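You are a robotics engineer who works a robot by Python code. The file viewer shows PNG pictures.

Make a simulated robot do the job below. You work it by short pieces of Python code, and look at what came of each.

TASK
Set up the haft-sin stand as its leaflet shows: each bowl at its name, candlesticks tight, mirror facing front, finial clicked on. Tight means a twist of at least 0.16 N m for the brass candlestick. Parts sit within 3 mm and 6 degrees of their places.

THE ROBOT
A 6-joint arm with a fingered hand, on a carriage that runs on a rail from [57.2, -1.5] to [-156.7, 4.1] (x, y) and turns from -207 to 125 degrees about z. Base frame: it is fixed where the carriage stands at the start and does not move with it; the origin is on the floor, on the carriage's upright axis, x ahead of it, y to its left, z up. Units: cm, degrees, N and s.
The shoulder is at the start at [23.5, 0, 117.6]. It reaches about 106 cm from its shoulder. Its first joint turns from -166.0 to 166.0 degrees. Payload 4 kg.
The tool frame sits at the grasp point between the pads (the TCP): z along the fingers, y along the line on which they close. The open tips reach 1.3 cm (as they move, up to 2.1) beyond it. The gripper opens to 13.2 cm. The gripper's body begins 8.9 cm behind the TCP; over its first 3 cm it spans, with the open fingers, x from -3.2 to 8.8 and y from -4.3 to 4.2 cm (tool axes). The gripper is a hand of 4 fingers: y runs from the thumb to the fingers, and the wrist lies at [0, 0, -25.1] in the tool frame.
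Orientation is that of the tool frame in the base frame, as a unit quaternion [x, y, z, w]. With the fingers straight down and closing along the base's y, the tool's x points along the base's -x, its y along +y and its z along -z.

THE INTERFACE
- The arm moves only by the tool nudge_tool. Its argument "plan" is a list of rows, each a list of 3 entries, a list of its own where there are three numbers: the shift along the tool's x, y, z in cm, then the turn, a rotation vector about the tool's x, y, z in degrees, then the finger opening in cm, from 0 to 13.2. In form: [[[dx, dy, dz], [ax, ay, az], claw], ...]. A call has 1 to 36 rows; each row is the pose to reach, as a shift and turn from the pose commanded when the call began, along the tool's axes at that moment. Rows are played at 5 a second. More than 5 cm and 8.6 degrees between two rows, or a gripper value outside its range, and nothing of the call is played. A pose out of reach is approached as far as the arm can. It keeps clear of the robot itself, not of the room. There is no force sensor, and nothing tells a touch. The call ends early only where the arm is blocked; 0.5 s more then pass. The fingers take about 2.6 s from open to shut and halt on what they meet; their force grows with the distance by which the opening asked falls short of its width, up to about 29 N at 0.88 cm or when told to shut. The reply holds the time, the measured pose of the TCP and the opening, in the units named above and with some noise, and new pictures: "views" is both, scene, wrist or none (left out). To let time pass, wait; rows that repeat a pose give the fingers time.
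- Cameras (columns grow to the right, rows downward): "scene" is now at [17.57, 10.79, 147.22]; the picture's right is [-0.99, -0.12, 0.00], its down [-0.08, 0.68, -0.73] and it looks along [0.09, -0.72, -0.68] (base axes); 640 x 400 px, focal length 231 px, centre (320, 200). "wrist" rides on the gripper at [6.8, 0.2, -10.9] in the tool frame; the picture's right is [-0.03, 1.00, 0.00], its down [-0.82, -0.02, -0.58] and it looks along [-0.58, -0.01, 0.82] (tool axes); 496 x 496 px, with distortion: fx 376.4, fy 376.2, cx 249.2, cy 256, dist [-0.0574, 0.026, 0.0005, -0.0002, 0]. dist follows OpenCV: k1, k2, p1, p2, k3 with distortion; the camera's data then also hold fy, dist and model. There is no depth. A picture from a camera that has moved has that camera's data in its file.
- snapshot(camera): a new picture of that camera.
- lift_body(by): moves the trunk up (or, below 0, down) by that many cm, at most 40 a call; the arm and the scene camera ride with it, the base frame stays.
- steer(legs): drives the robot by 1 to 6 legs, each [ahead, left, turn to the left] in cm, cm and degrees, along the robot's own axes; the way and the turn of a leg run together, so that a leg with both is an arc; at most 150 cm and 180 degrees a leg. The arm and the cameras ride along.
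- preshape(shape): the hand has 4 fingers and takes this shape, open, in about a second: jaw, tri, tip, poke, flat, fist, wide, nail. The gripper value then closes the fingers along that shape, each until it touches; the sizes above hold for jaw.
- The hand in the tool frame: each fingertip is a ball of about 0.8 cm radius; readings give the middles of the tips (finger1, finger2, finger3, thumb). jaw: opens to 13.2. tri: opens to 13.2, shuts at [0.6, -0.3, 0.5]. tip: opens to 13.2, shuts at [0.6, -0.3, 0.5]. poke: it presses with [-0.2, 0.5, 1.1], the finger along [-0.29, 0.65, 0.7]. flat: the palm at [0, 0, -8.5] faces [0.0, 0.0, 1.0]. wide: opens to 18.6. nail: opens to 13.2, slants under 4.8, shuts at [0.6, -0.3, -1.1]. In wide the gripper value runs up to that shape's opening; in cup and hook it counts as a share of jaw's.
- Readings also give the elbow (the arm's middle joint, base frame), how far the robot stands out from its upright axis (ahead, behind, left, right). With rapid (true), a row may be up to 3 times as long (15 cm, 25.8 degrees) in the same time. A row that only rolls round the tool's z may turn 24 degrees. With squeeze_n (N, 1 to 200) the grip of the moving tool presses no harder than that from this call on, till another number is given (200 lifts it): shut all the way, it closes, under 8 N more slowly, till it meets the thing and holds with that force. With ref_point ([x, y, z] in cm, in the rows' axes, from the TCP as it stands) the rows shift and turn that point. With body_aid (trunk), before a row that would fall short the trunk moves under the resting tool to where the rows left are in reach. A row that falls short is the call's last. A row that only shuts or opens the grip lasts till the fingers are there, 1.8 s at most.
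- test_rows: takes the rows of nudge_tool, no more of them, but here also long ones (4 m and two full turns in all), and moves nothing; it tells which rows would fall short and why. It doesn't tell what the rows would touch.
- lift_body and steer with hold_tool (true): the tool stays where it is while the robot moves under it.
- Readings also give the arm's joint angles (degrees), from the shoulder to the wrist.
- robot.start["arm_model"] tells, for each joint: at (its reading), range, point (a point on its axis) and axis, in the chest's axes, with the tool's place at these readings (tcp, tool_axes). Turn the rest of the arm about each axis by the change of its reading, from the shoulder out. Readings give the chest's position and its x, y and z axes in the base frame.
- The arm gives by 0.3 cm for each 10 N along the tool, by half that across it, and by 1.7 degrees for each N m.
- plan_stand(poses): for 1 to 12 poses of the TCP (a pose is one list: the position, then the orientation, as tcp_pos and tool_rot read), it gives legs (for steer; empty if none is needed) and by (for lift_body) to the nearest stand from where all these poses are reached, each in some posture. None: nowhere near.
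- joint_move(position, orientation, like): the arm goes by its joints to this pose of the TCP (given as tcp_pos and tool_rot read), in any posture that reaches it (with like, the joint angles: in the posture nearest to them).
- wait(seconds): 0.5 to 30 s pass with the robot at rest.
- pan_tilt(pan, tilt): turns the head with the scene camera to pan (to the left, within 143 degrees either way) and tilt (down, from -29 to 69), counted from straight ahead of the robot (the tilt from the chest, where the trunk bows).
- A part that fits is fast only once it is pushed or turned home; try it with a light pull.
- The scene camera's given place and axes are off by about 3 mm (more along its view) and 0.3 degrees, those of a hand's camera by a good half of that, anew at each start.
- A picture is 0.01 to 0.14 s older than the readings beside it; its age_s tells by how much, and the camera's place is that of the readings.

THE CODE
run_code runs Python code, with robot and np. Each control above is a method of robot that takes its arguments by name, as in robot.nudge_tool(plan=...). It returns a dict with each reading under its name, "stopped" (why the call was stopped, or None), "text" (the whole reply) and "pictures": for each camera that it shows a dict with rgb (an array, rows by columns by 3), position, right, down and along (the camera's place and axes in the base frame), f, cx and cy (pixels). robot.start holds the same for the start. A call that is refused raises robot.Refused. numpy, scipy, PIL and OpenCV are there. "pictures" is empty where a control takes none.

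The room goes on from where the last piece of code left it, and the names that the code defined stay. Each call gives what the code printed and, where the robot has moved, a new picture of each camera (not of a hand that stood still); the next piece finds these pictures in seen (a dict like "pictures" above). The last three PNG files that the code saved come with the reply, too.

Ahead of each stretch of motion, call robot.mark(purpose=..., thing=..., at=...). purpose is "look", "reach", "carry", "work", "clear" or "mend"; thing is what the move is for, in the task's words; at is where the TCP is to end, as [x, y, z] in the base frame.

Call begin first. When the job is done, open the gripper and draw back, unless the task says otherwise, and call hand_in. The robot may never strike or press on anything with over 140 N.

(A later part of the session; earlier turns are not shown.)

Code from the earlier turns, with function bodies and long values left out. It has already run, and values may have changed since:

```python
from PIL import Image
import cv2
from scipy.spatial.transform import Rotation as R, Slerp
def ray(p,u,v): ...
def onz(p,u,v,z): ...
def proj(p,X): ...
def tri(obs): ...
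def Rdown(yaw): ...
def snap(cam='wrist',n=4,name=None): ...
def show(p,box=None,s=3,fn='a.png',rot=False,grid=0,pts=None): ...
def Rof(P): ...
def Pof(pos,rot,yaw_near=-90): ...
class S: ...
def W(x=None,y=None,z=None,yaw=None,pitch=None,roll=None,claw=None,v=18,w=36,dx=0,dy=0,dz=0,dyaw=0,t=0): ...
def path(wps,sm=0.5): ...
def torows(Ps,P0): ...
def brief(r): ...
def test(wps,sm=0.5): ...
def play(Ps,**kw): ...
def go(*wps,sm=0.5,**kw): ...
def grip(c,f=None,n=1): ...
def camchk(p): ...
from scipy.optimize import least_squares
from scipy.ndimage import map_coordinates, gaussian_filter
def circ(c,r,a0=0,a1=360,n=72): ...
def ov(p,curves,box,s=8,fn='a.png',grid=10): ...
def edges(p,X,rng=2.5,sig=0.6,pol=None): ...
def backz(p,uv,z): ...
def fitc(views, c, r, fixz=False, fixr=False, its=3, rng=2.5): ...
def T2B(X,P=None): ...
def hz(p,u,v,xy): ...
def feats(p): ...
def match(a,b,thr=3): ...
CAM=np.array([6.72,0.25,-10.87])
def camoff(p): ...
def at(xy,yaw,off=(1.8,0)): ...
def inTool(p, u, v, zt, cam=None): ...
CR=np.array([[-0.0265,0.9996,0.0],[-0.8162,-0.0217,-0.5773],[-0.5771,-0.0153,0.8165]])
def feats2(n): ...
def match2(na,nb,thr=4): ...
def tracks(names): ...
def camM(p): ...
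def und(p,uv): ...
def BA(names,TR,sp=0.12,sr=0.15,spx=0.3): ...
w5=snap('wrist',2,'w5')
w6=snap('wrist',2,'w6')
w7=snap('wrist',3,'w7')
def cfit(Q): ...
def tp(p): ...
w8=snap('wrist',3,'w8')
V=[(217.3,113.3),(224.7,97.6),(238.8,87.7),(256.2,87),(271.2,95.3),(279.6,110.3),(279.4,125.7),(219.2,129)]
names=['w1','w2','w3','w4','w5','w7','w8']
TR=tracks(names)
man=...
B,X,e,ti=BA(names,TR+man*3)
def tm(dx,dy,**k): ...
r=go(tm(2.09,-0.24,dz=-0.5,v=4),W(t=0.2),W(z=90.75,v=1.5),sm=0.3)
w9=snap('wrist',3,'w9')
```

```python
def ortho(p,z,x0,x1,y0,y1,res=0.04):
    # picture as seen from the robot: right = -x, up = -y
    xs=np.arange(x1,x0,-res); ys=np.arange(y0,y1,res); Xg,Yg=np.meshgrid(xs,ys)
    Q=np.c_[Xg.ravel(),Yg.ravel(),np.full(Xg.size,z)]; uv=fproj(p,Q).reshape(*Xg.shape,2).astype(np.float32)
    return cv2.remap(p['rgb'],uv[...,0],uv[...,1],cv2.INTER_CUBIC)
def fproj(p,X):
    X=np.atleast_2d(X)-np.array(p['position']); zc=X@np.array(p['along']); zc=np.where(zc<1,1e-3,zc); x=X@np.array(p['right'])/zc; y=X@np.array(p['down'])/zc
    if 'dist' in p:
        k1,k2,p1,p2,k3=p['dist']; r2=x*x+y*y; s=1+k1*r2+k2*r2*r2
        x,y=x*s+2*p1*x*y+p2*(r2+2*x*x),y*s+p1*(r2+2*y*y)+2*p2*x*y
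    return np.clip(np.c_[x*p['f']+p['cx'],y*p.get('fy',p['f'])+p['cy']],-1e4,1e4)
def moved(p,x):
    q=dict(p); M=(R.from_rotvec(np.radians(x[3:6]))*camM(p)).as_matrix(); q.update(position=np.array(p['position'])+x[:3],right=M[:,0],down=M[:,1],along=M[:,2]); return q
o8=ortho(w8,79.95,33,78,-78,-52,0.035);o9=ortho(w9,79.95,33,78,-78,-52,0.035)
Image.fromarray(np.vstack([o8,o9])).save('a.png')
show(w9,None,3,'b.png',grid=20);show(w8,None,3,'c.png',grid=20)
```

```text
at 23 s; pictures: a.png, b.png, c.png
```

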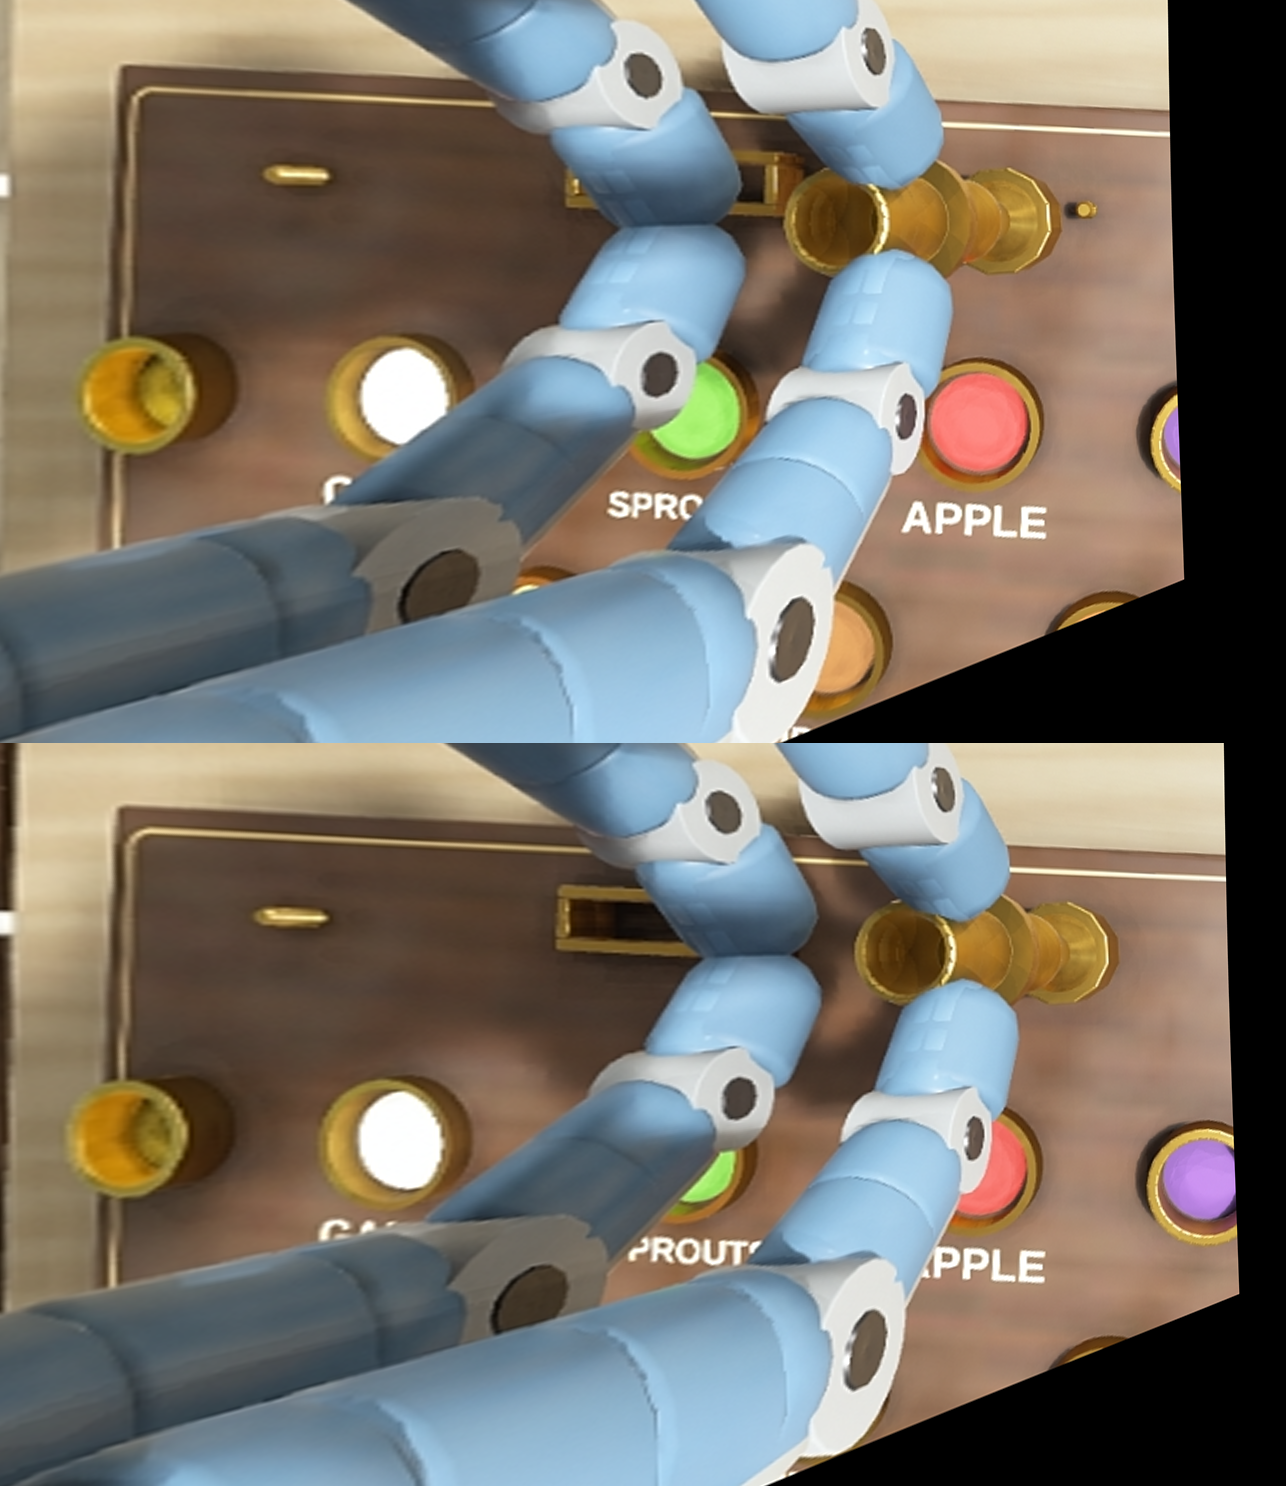

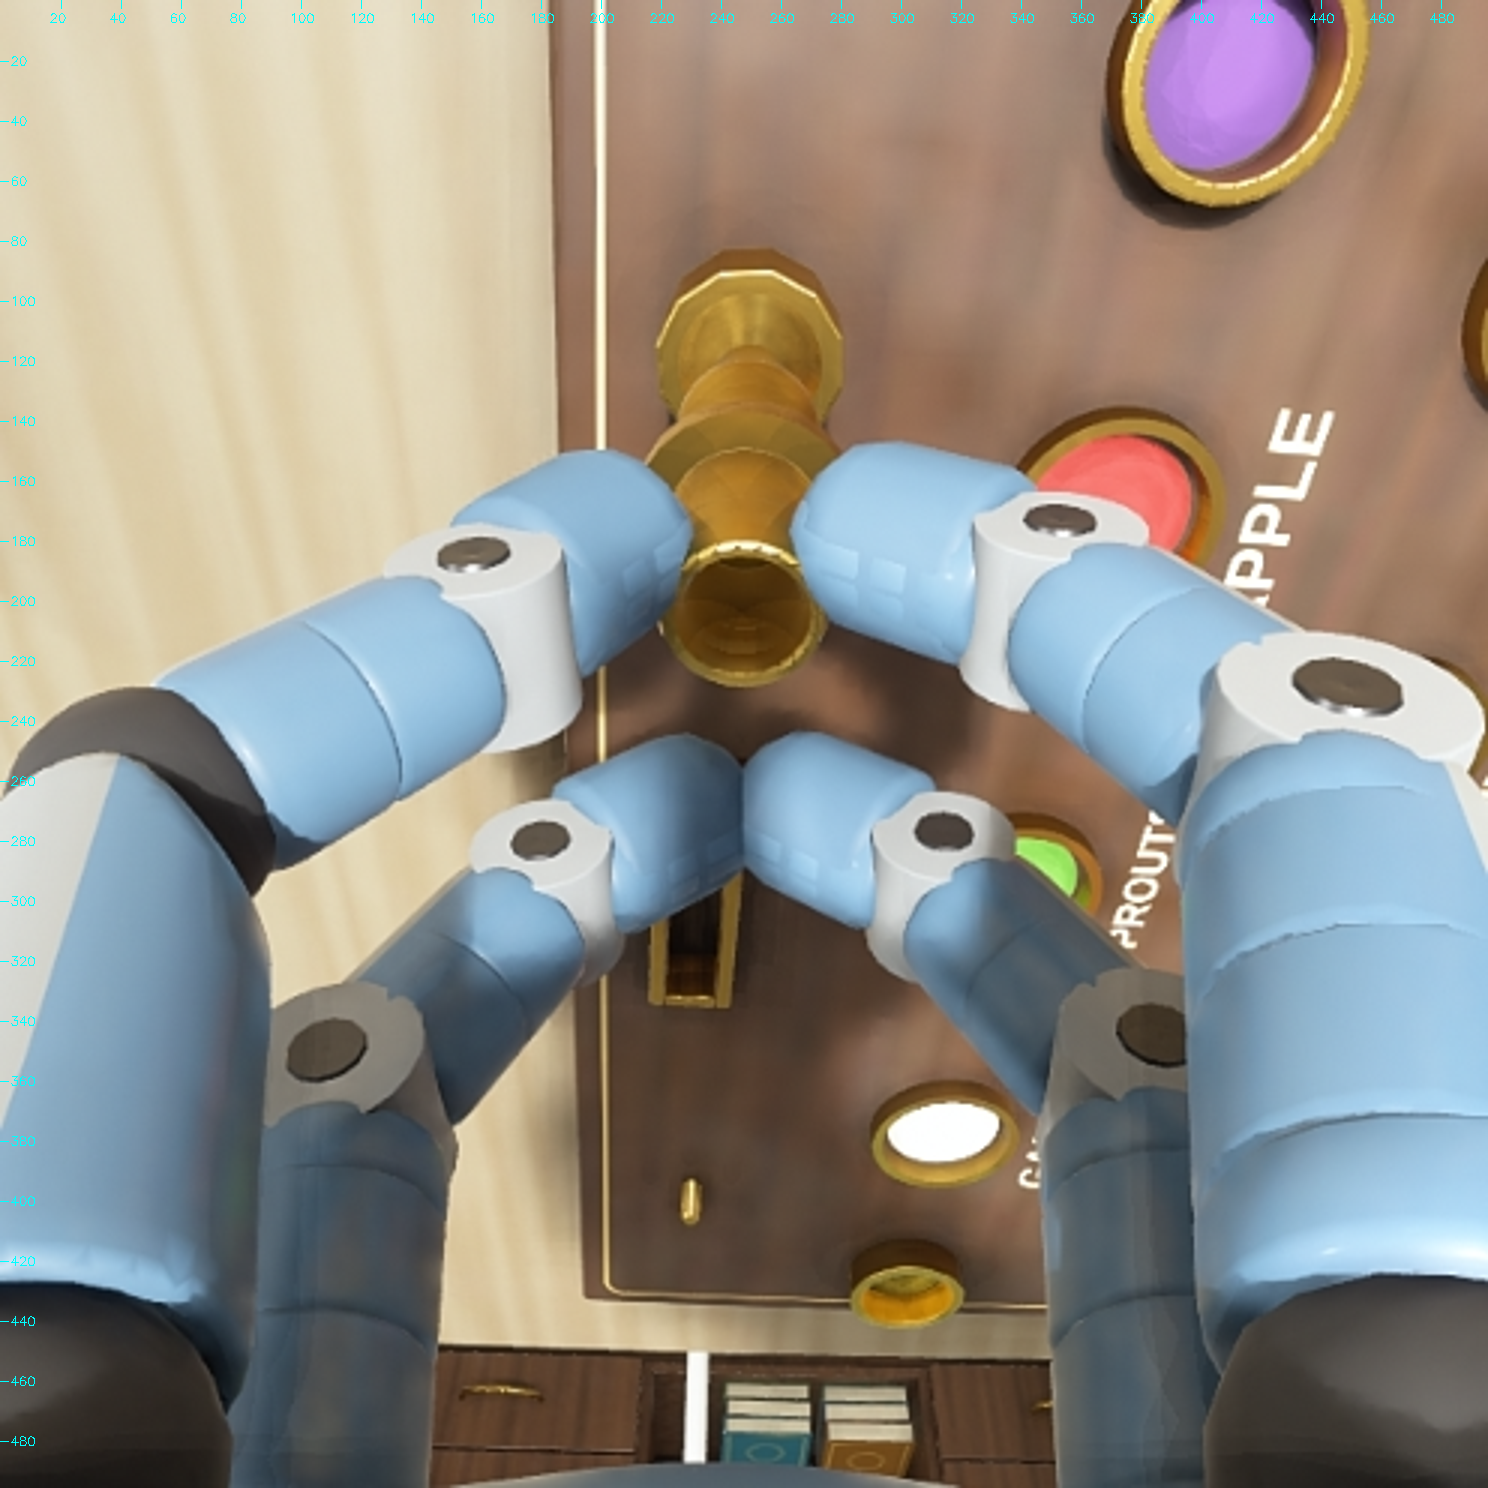

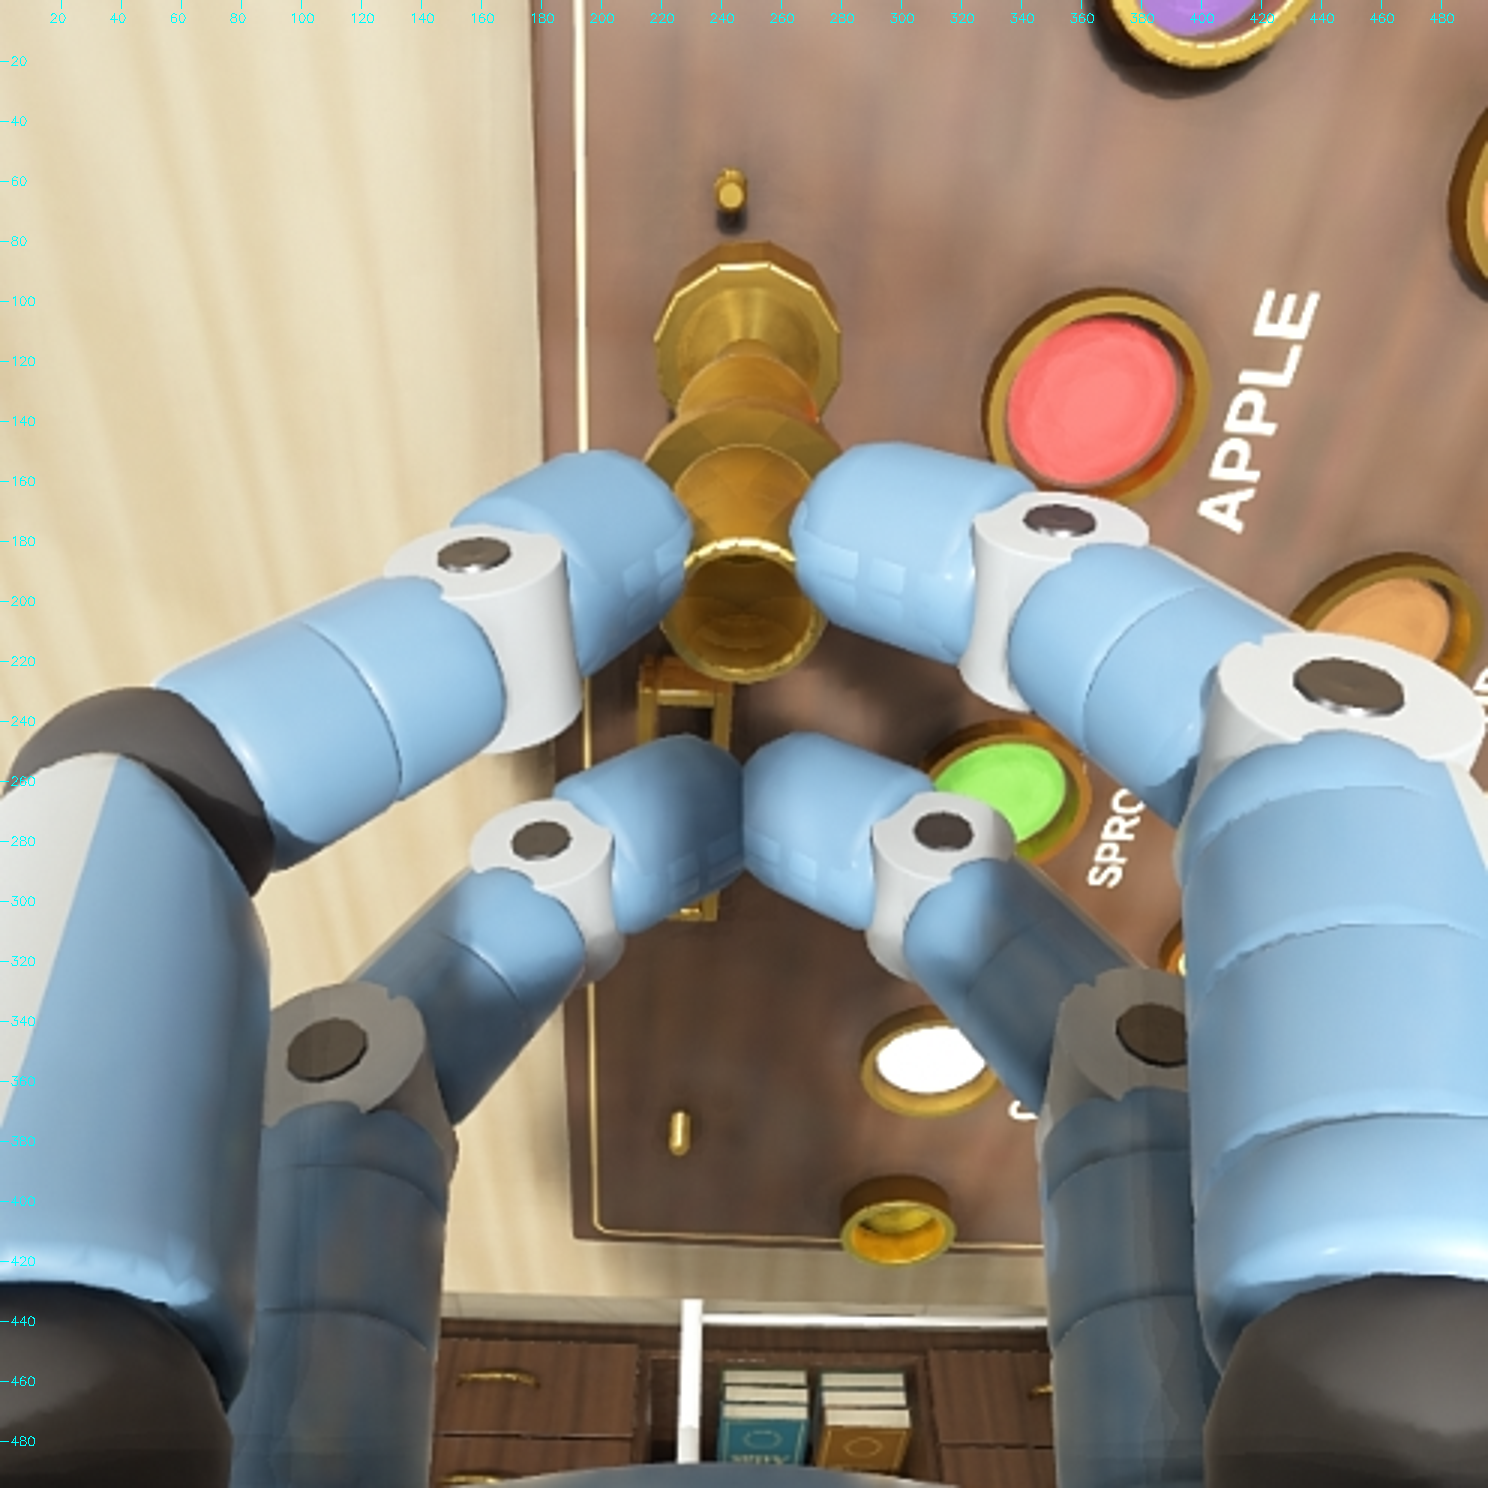

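```python
ZB=79.95
from scipy.ndimage import binary_dilation, binary_opening
def handmask(p):
    im=gaussian_filter(p['rgb'].astype(float),(0.7,0.7,0)); r_,g_,b_=im[...,0],im[...,1],im[...,2]
    m=(b_>r_-9); m=binary_opening(m,np.ones((7,7))); return binary_dilation(m,iterations=4)
def gray(p,s=0.8): return gaussian_filter(p['rgb'].astype(float).mean(2),s)
def samp(im,uv,order=1): return map_coordinates(im,[uv[:,1],uv[:,0]],order=order,mode='nearest')
def valid(p,X,m):
    uv=fproj(p,X); H,Wd=m.shape
    return (uv.min(1)>3)&(uv[:,0]<Wd-4)&(uv[:,1]<H-4)&(samp(m.astype(float),uv)<0.1)
def rect(x0,x1,y0,y1,z=None,res=0.05):
    Xg,Yg=np.meshgrid(np.arange(x0,x1,res),np.arange(y0,y1,res)); return np.c_[Xg.ravel(),Yg.ravel(),np.full(Xg.size,ZB if z is None else z)]
def align(refs,p,patches,sp=0.12,sr=0.15,verbose=True):
    # refs: registered pictures; patches: arrays of 3D points on the board
    mp=handmask(p); items=[]
    for ref in refs:
        mr=handmask(ref); gr=gray(ref)
        for Q in patches:
            ok=valid(ref,Q,mr)&valid(p,Q,mp)
            if ok.mean()<0.35: continue
            a=samp(gr,fproj(ref,Q[ok]))
            if a.std()<10: continue
            items.append((Q[ok],(a-a.mean())/a.std()))
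    x=np.zeros(6)
    for sg in (1.6,0.8):
        g=gray(p,sg)
        def res(x):
            q=moved(p,x); out=[]
            for Q,a in items:
                b=samp(g,fproj(q,Q)); out.append((b-b.mean())/(b.std()+1e-6)-a)
            return out
        keep=[1]*len(items)
        if sg<1: keep=[float(np.mean(e**2)<0.6) for e in res(x)]
        f=lambda x:np.r_[np.concatenate([k*e*(40/len(e))**0.5/0.3 for k,e in zip(keep,res(x))]),x[:3]/sp,x[3:]/sr]
        s=least_squares(f,x,diff_step=None,x_scale=[.1]*6,jac=lambda x:np.stack([(f(x+d)-f(x-d))/0.02 for d in np.eye(6)*0.01],1),max_nfev=15); x=s.x
    if verbose: print('align',np.round(x,3),'items',len(items),'kept',int(sum(keep)),'mse',np.round([np.mean(e**2) for e in res(x)],2))
    return moved(p,x)
def yb(x): return -73.35+(37.0-x)*0.0428   # gold back line
PATCH=[rect(41,46.6,-60.5,-58.8),rect(51,57,-61,-59.6),rect(62,67,-61.5,-60)]
PATCH+=[rect(x,x+2,yb(x+1)-0.45,yb(x+1)+0.45) for x in np.arange(34.5,72,3)]
PATCH+=[rect(72.7,74.0,y,y+2) for y in (-73.5,-70.5)]+[rect(72,74,-75.3,-73.8)]
b8=dict(w8)
b9=align([b8],w9,PATCH); b7=align([b8],w7,PATCH)
stud=onz(b8,243.1,64.5,81.25); print('stud',stud,onz(b7,243.8,59.5,81.25))
print('cam dz 8->9',b9['position']-b8['position'],'7->8',b8['position']-b7['position'])
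V9=[(218,115.3),(225.3,100),(239.5,90),(257,89.3),(272,97.7),(280.3,112.5),(280,128),(219.6,131)]
for zt in (82.8,83.0): print(cfit([onz(b9,u,v,zt) for u,v in V9]))
print([onz(b9,u,v,81.25) for u,v in [(240.3,82.5),(256.8,82)]])
print('top',onz(b9,247.5,204.3,91.5))
```

```text
align [-0.05  0.03 -0.11 -0.06 -0.1   0.04] items 10 kept 10 mse [0.01 0.01 0.01 0.05 0.08 0.02 0.03 0.15 0.05 0.06]
align [ 0.04 -0.02 -0.17  0.05 -0.02  0.04] items 12 kept 12 mse [0.01 0.02 0.01 0.01 0.   0.01 0.01 0.04 0.01 0.15 0.06 0.05]
stud [ 39.89 -70.66  81.25] [ 39.92 -70.65  81.25]
cam dz 8->9 [-1.95 -0.37 -1.14] 7->8 [-0.13  0.04 -0.88]
(array([ 40.15, -70.68,   1.57]), array([ 0.01, -0.01, -0.  , -0.  ,  0.01,  0.01, -0.01,  0.  ]))
(array([ 40.09, -70.68,   1.55]), array([ 0.01, -0.01, -0.  , -0.  ,  0.01,  0.01, -0.01,  0.  ]))
[array([ 38.62, -71.18,  81.25]), array([ 38.57, -70.35,  81.25])]
top [ 40.22 -70.73  91.5 ]
at 23 s; pictures: none, as the robot has not moved
```

```python
def poly12(p,c,z,r,rng=2.0,a0=None,ang=(-110,110)):
    # fit centre and phase of the 12-sided foot's top face; only the side toward the camera is used
    cam=np.array(p['position']); base=np.degrees(np.arctan2(cam[1]-c[1],cam[0]-c[0]))
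    e=edges(p,circ([c[0],c[1],z],r*0.98,base+ang[0],base+ang[1],120),rng)
    Q=backz(p,e,z)[:,:2]
    def f(x):
        d=Q-x[:2]; a=(np.degrees(np.arctan2(d[:,1],d[:,0]))-x[2])%30-15
        return np.hypot(*d.T)*np.cos(np.radians(a))-x[3]*np.cos(np.radians(15))
    s=min((least_squares(f,[c[0],c[1],ph,r],loss='soft_l1',f_scale=0.01) for ph in (0,10,20)),key=lambda s:s.cost)
    return np.r_[s.x[:2],s.x[2]%30,s.x[3],np.median(abs(s.fun))]
print(poly12(b9,[40.12,-70.68],82.9,1.56))
r=go(W(dz=0.55,v=2),W(dx=-0.2,dy=0.03,v=1),sm=0.2)
w10=snap('wrist',3,'w10'); b10=align([b8,b9],w10,PATCH); print(b10['position']-b9['position'])
zt=b10['position'][2]-10.87-8.1; print(zt,poly12(b10,[39.92,-70.66],zt,1.56))
show(w10,(170,30,330,240),6,'a.png',grid=10)
```

```text
[ 40.14 -70.67  18.87   1.57   0.01]
t 23.7 cmd [ 41.6 -70.6  91.3   3.    0.    0. ] err [ 0.03 -0.02  0.1  -0.14  0.01 -0.23] gap 0.72 J [12.6, 40.0, 0.0, 111.4, 0.1, 28.8, -166.4] stop None
align [-0.01  0.   -0.09 -0.07  0.07 -0.04] items 23 kept 23 mse [0.01 0.01 0.01 0.03 0.07 0.02 0.02 0.08 0.12 0.06 0.   0.02 0.02 0.01 0.   0.02 0.02 0.02 0.01 0.02 0.2  0.14 0.04]
[-0.15  0.09  0.39]
83.17016925282157 [ 39.93 -70.57  18.22   1.57   0.01]
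at 24 s; pictures: scene, wrist, a.png
```

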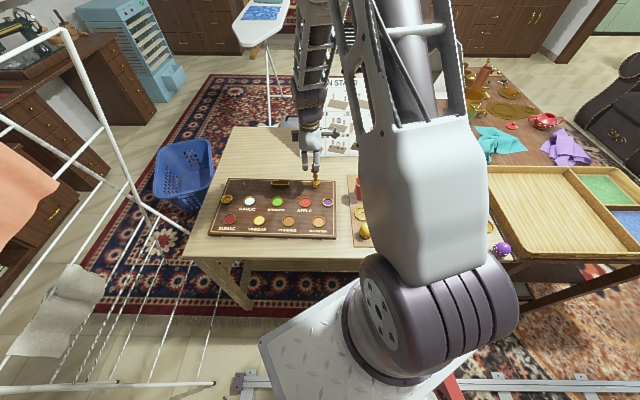

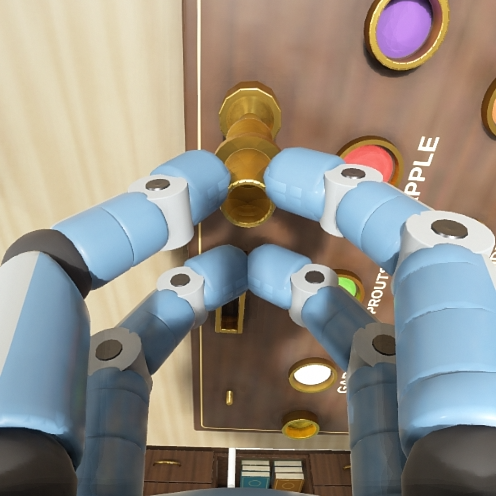

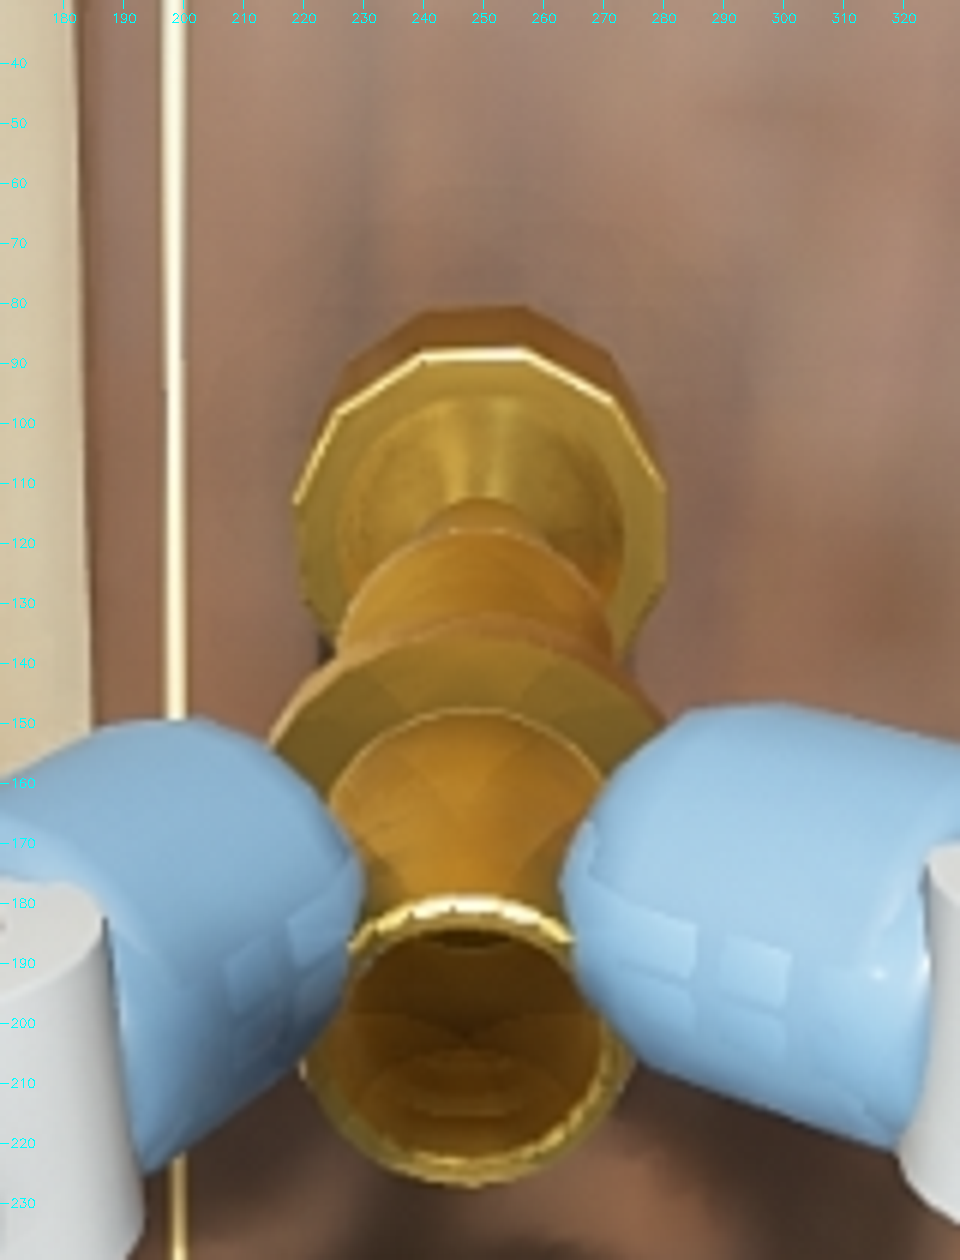

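```python
def state(name,refs,n=2):
    w=snap('wrist',n,name); b=align(refs,w,PATCH,verbose=False); REG[name]=b
    tcp=np.array(b['position'])-camM(b).apply(R.from_matrix(CR.T).inv().apply(CAM))
    print(name,'reg tcp',tcp,'minus cmd',tcp-S.P[:3]); return w,b,tcp
REG={'w7':b7,'w8':b8,'w9':b9,'w10':b10}
r=go(W(dx=-0.02,dy=-0.07,dz=-0.1,v=1),W(z=90.7,v=1),sm=0.2)
w11,b11,t11=state('w11',[b8,b9])
zt=b11['position'][2]-10.87-8.1; print(zt,poly12(b11,[39.92,-70.66],zt,1.56))
show(w11,(170,30,330,240),6,'a.png',grid=10)
```

```text
t 24.9 cmd [ 41.58 -70.67  90.7    3.     0.     0.  ] err [-0.09  0.    0.2  -0.14  0.   -0.11] gap 0.75 J [12.6, 40.5, 0.0, 111.2, -0.2, 28.3, -166.2] stop None
w11 reg tcp [ 41.41 -70.69  90.89] minus cmd [-0.17 -0.02  0.19]
82.80524693371866 [ 39.9  -70.65  20.08   1.58   0.01]
at 25 s; pictures: scene, wrist, a.png
```

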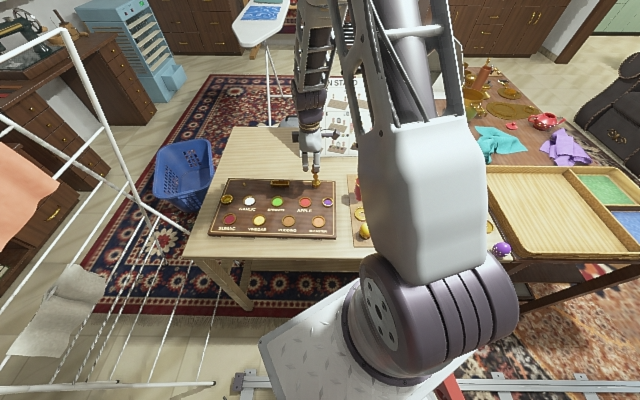

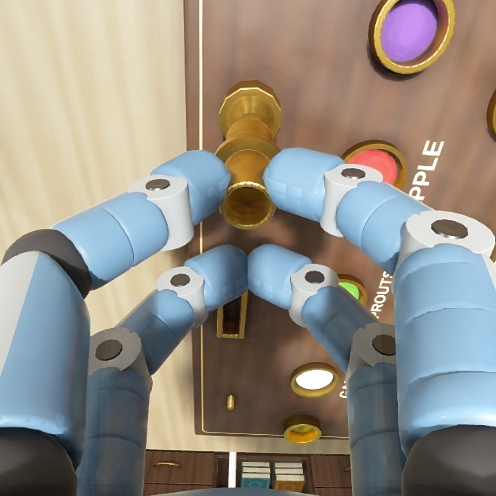

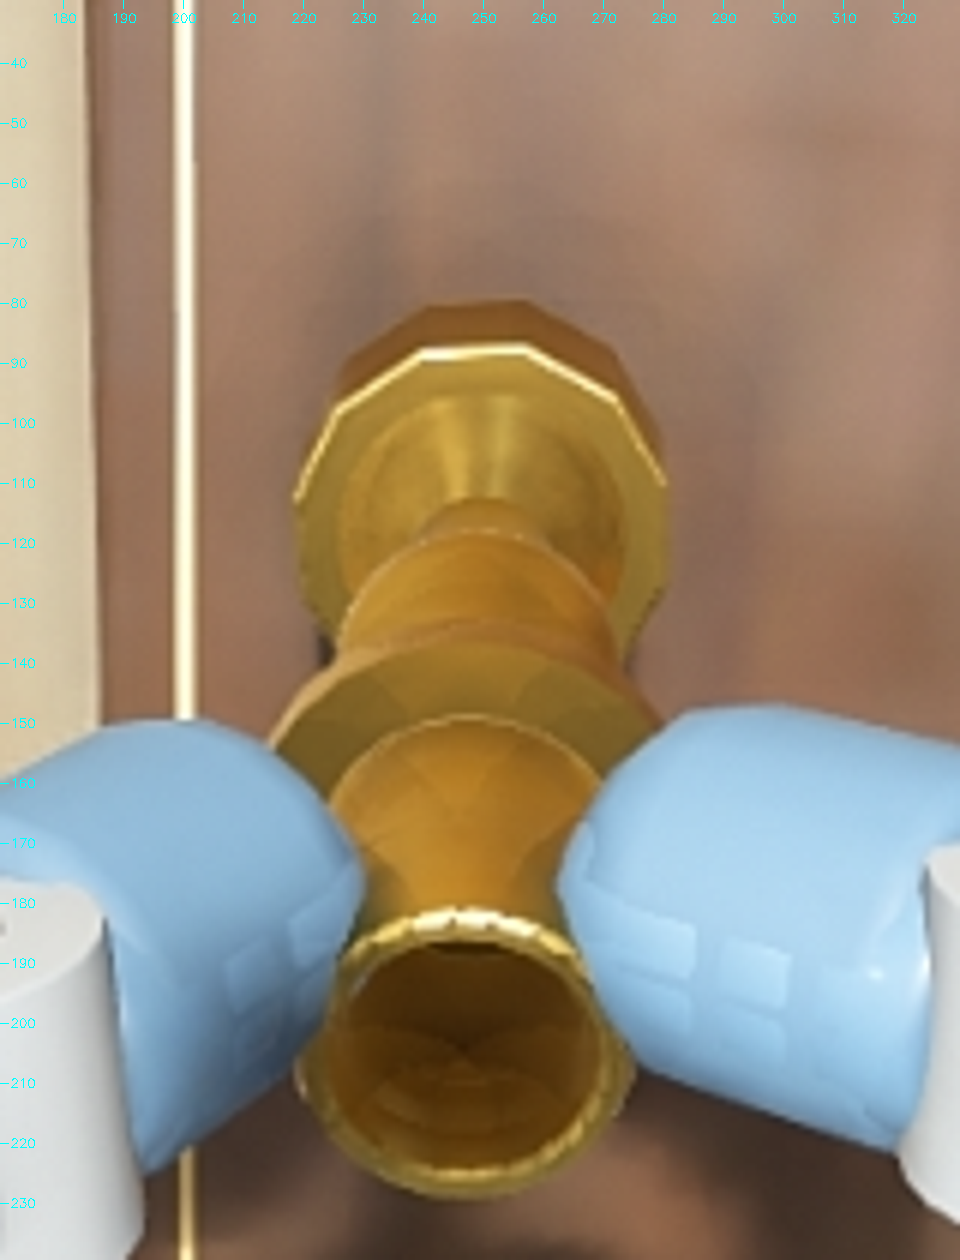

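```python
def turn(dyaw,dz,off,w=70,dxy=(0,0),**kw):
    c=T2B([off[0],off[1],0])[0][:2]; n=max(2,int(np.ceil(abs(dyaw)/w/0.2))+2); Ps=[]
    tt=np.arange(1,n+1)/n; a=min(0.5,1.5/n)
    s=np.where(tt<a,tt**2/(2*a*(1-a)),np.where(tt>1-a,1-(1-tt)**2/(2*a*(1-a)),(tt-a/2)/(1-a)))
    for f in s:
        yaw=S.P[3]+dyaw*f; Ps.append([*at(c+f*np.array(dxy),yaw,off),S.P[2]+dz*f,yaw,S.P[4],S.P[5],S.claw])
    return play(np.array(Ps),**kw)
robot.mark(purpose='work',thing='screw the first brass candlestick onto its stud',at=[39.9,-70.7,90.0])
r=turn(-120,-0.03,(1.6,0.1),w=36); print(r['fingertips'])
w12,b12,t12=state('w12',[b8,b9])
zt=b12['position'][2]-10.87-8.1; print(zt,poly12(b12,[39.92,-70.66],zt,1.56))
show(w12,(170,30,330,240),6,'a.png',grid=10)
```

```text
t 29.2 cmd [  39.16  -72.04   90.67 -117.      0.      0.  ] err [-0.13 -0.08 -0.13  0.09  0.08 -0.35] gap 0.74 J [15.7, 41.2, 0.0, 110.1, 0.3, 28.4, -50.0] stop None
[[1.85, 1.44, 0.43], [-1.88, 0.48, 0.41], [-1.72, -0.45, 0.36], [1.96, -1.18, 0.57]]
w12 reg tcp [ 39.04 -71.96  90.76] minus cmd [-0.13  0.08  0.09]
82.63367875142931 [ 39.71 -70.74  18.9    1.63   0.01]
at 29 s; pictures: scene, wrist, a.png
```

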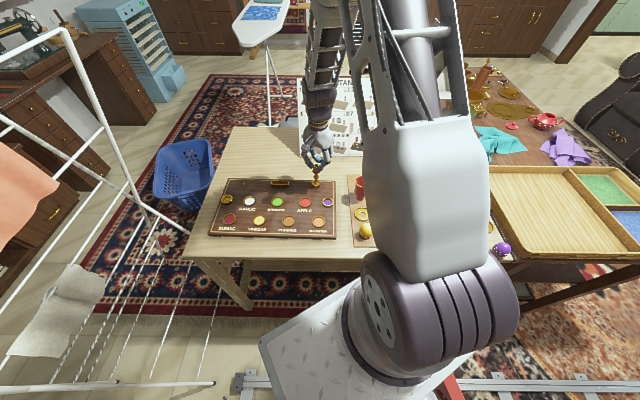

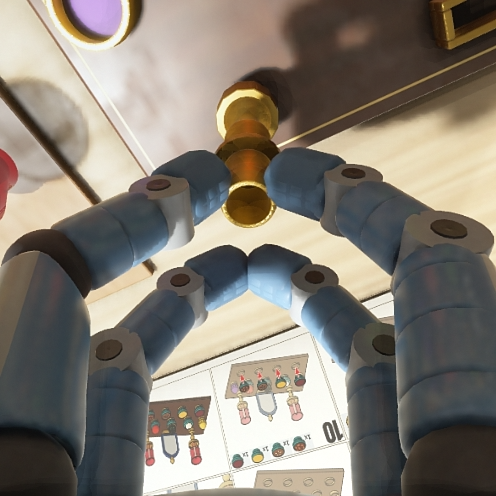

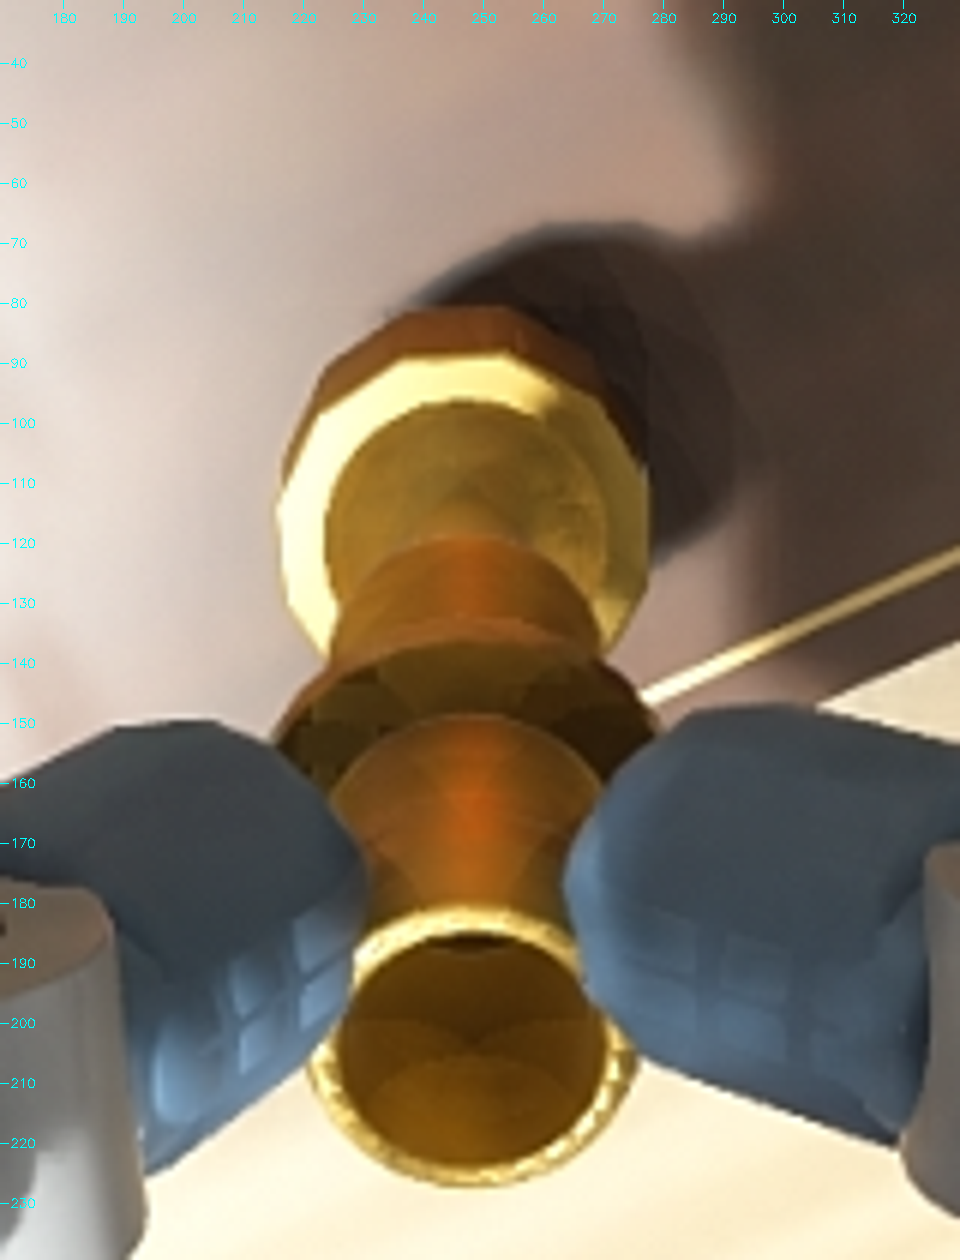

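```python
r=turn(-100,-0.4,(1.55,0.05),w=40,dxy=(0.05,0.0)); print(r['fingertips'])
w13,b13,t13=state('w13',[b8,b9])
zt=b13['position'][2]-10.87-8.1; print(zt,poly12(b13,[39.92,-70.66],zt,1.56))
show(w13,(170,30,330,240),6,'a.png',grid=10)
```

```text
t 32.7 cmd [  38.76  -69.71   90.27 -217.      0.      0.  ] err [-0.12  0.02 -0.13  0.17  0.04  0.11] gap 0.66 J [15.5, 40.2, 0.0, 114.1, 0.0, 25.9, 50.7] stop None
[[1.79, 1.29, 0.4], [-1.88, 0.48, 0.41], [-1.72, -0.45, 0.36], [1.89, -1.25, 0.52]]
w13 reg tcp [ 38.84 -69.89  90.17] minus cmd [ 0.09 -0.18 -0.1 ]
82.05260869442 [ 39.95 -70.68   9.2    1.55   0.01]
at 33 s; pictures: scene, wrist, a.png
```

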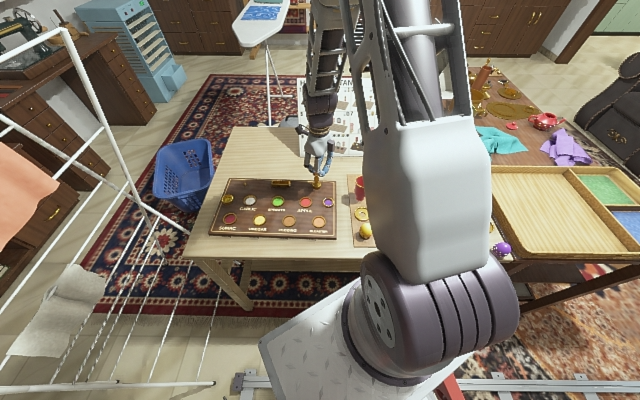

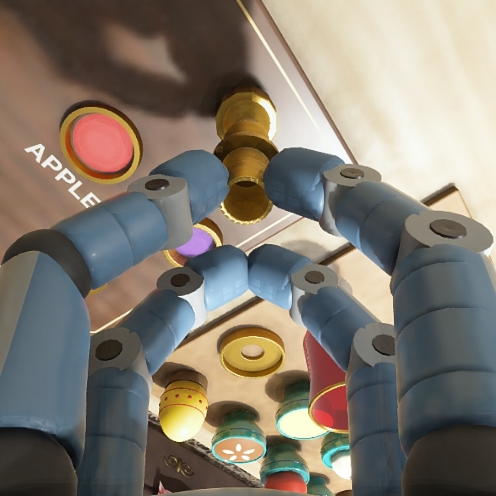

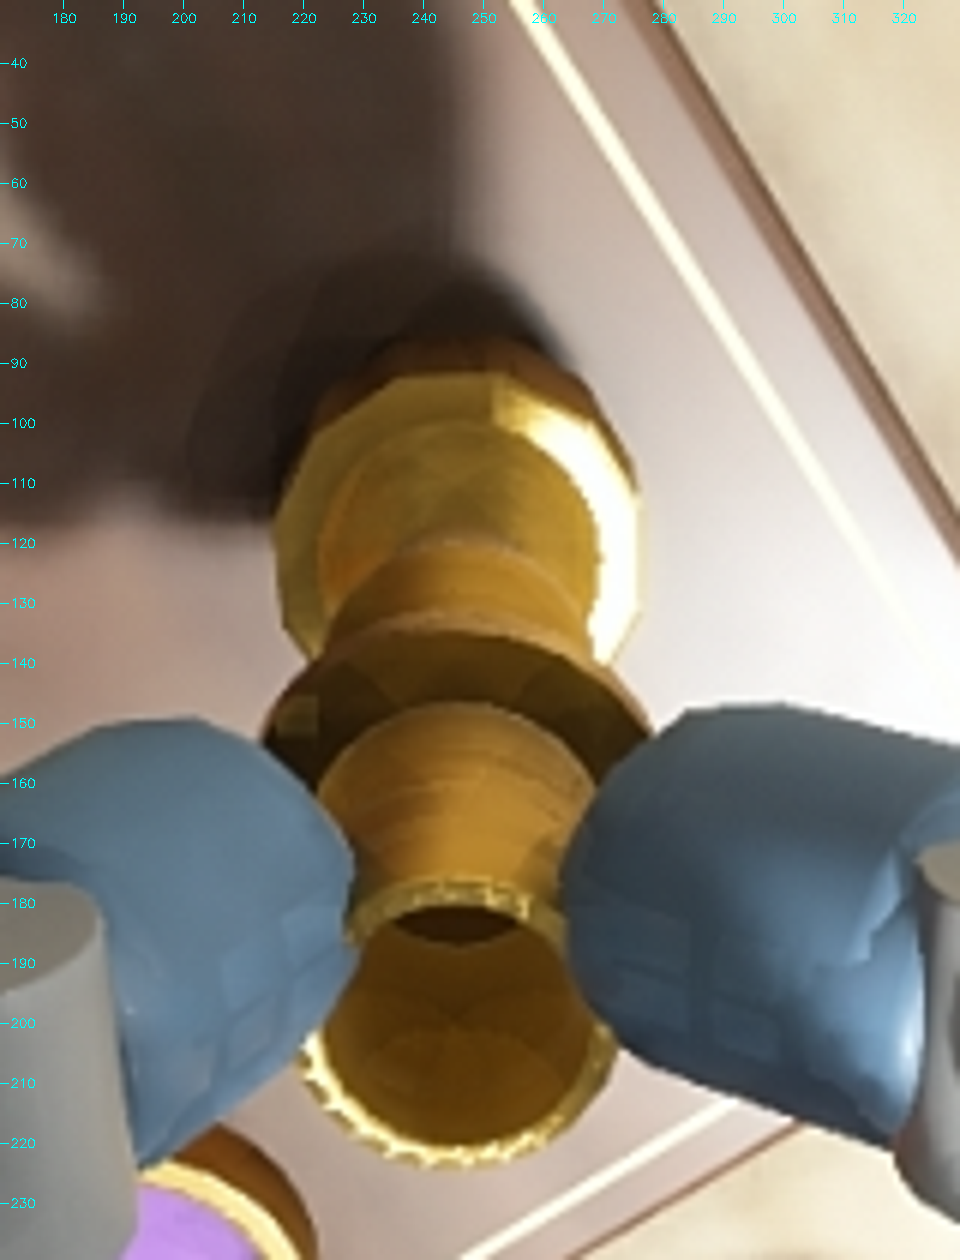

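```python
r=turn(-110,-0.35,(1.5,0.05),w=40); print(r['fingertips'])
w14,b14,t14=state('w14',[b8,b9])
zt=b14['position'][2]-10.87-8.1; print(zt,poly12(b14,[39.92,-70.66],zt,1.56))
show(w14,(170,30,330,240),6,'a.png',grid=10)
```

```text
t 36.5 cmd [  41.21  -69.87   89.92 -327.      0.      0.  ] err [-0.35 -0.1   0.05 -0.37 -0.32  0.27] gap 0.65 J [12.9, 40.7, 0.0, 113.0, -0.6, 26.0, 164.1] stop None
[[1.8, 1.55, 0.45], [-1.88, 0.48, 0.41], [-1.72, -0.45, 0.36], [1.76, -1.13, 0.54]]
w14 reg tcp [ 40.96 -70.15  90.  ] minus cmd [-0.24 -0.28  0.08]
81.93670549094448 [ 39.83 -70.71  23.05   1.56   0.01]
at 36 s; pictures: scene, wrist, a.png
```

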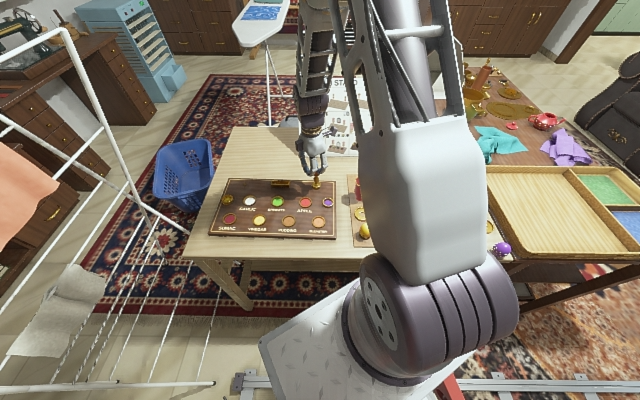

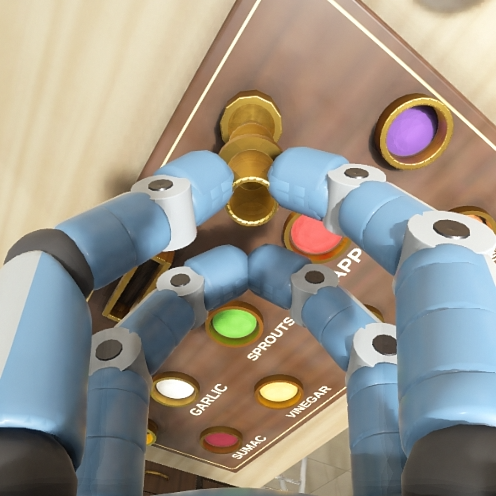

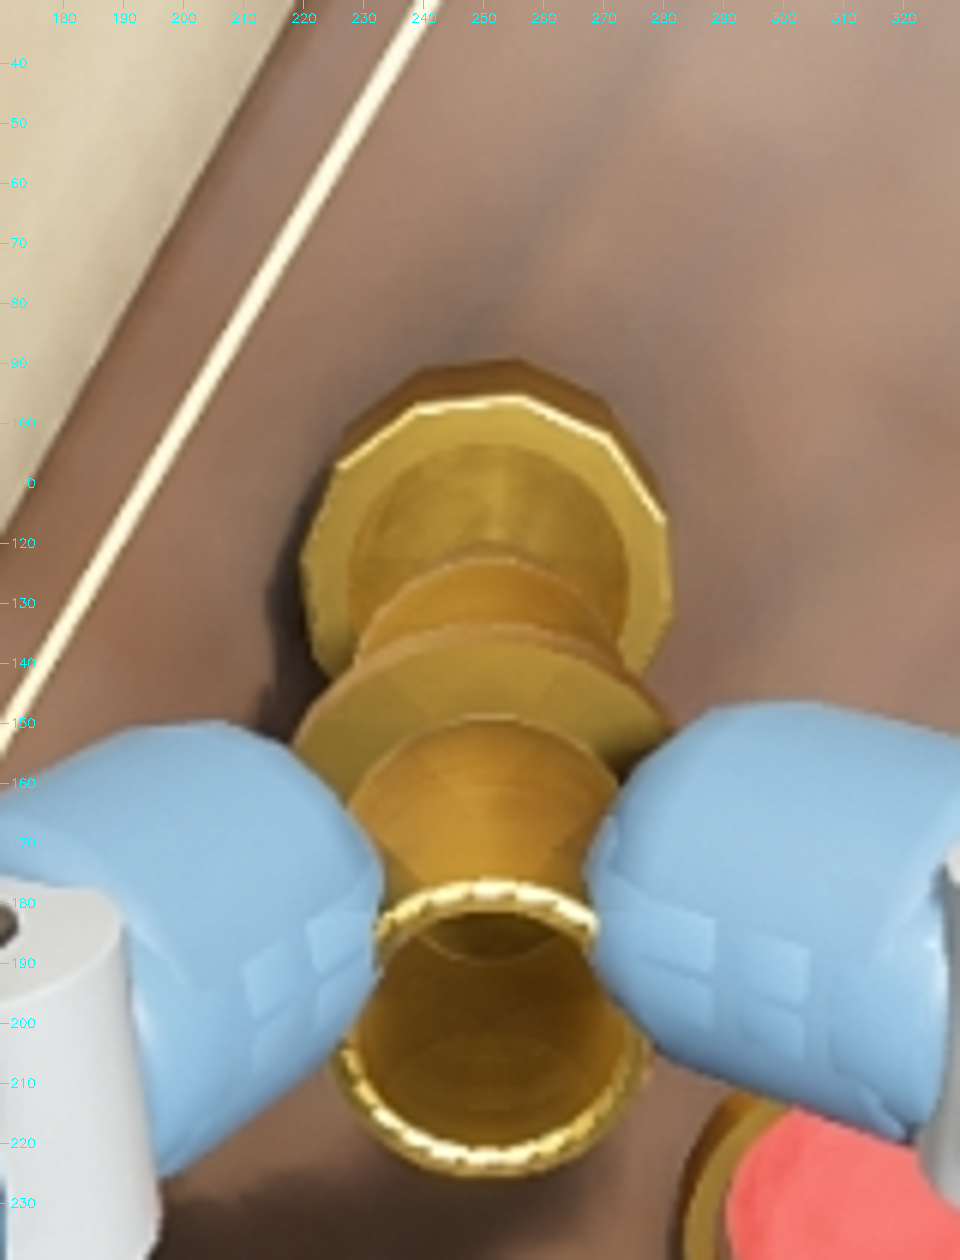

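```python
def roll(dyaw,off,dz=0,w=100,**kw):
    c=T2B([off[0],off[1],0])[0][:2]; n=max(2,int(np.ceil(abs(dyaw)/w/0.2))+2)
    tt=np.arange(1,n+1)/n; a=min(0.5,2/n)
    s=np.where(tt<a,tt**2/(2*a*(1-a)),np.where(tt>1-a,1-(1-tt)**2/(2*a*(1-a)),(tt-a/2)/(1-a)))
    rows=[[[0,0,float(-dz*f)],[0,0,float(-dyaw*f)],float(S.claw)] for f in s]
    r=robot.nudge_tool(plan=rows,ref_point=[float(off[0]),float(off[1]),0],**kw)
    yaw=S.P[3]+dyaw; S.P=np.array([*at(c,yaw,off),S.P[2]+dz,yaw,S.P[4],S.P[5]]); S.last=r
    S.log.append((S.P.copy(),r['tcp_pos'],r['tool_rot'],r['clock'])); brief(r)
    if r['stopped']: print(r['text']); raise RuntimeError('stopped')
    return r
r=grip(3.4)
w15,b15,t15=state('w15',[b8,b9]); print(poly12(b15,[39.92,-70.66],81.94,1.56))
x,y=at((39.98,-70.66),S.P[3],(1.72,0))
r=go(W(x,y,89.6,v=2),sm=0.2)
r=roll(327,(1.72,0))
w16,b16,t16=state('w16',[b8,b9]); print(poly12(b16,[39.92,-70.66],81.94,1.56))
show(w15,(170,30,330,240),6,'a.png',grid=10);show(w16,(170,30,330,240),6,'b.png',grid=10)
```

```text
t 38.1 cmd [  41.21  -69.87   89.92 -327.      0.      0.  ] err [-0.1  -0.03 -0.02 -0.23 -0.25  0.05] gap 3.56 J [12.7, 40.9, 0.0, 113.0, -0.4, 25.9, 163.9] stop None
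tips [[1.87, 2.58, 0.54], [-1.82, 2.4, 0.51], [-1.83, -2.38, 0.6], [1.86, -2.59, 0.5]]
w15 reg tcp [ 41.16 -70.04  89.89] minus cmd [-0.05 -0.16 -0.03]
[ 39.84 -70.71  22.71   1.56   0.01]
t 38.9 cmd [  41.42  -69.72   89.6  -327.      0.      0.  ] err [-0.12  0.03 -0.08 -0.12 -0.14  0.08] gap 3.53 J [12.5, 41.2, 0.0, 113.1, -0.4, 25.4, 164.1] stop None
Traceback (most recent call last):
  File "code31", line 16, in <module>
    r=roll(327,(1.72,0))
  File "code31", line 7, in roll
    r=robot.nudge_tool(plan=rows,ref_point=[float(off[0]),float(off[1]),0],**kw)
Refused: row 2 steps farther than a row can; nothing moved
at 39 s; pictures: scene, wrist
```

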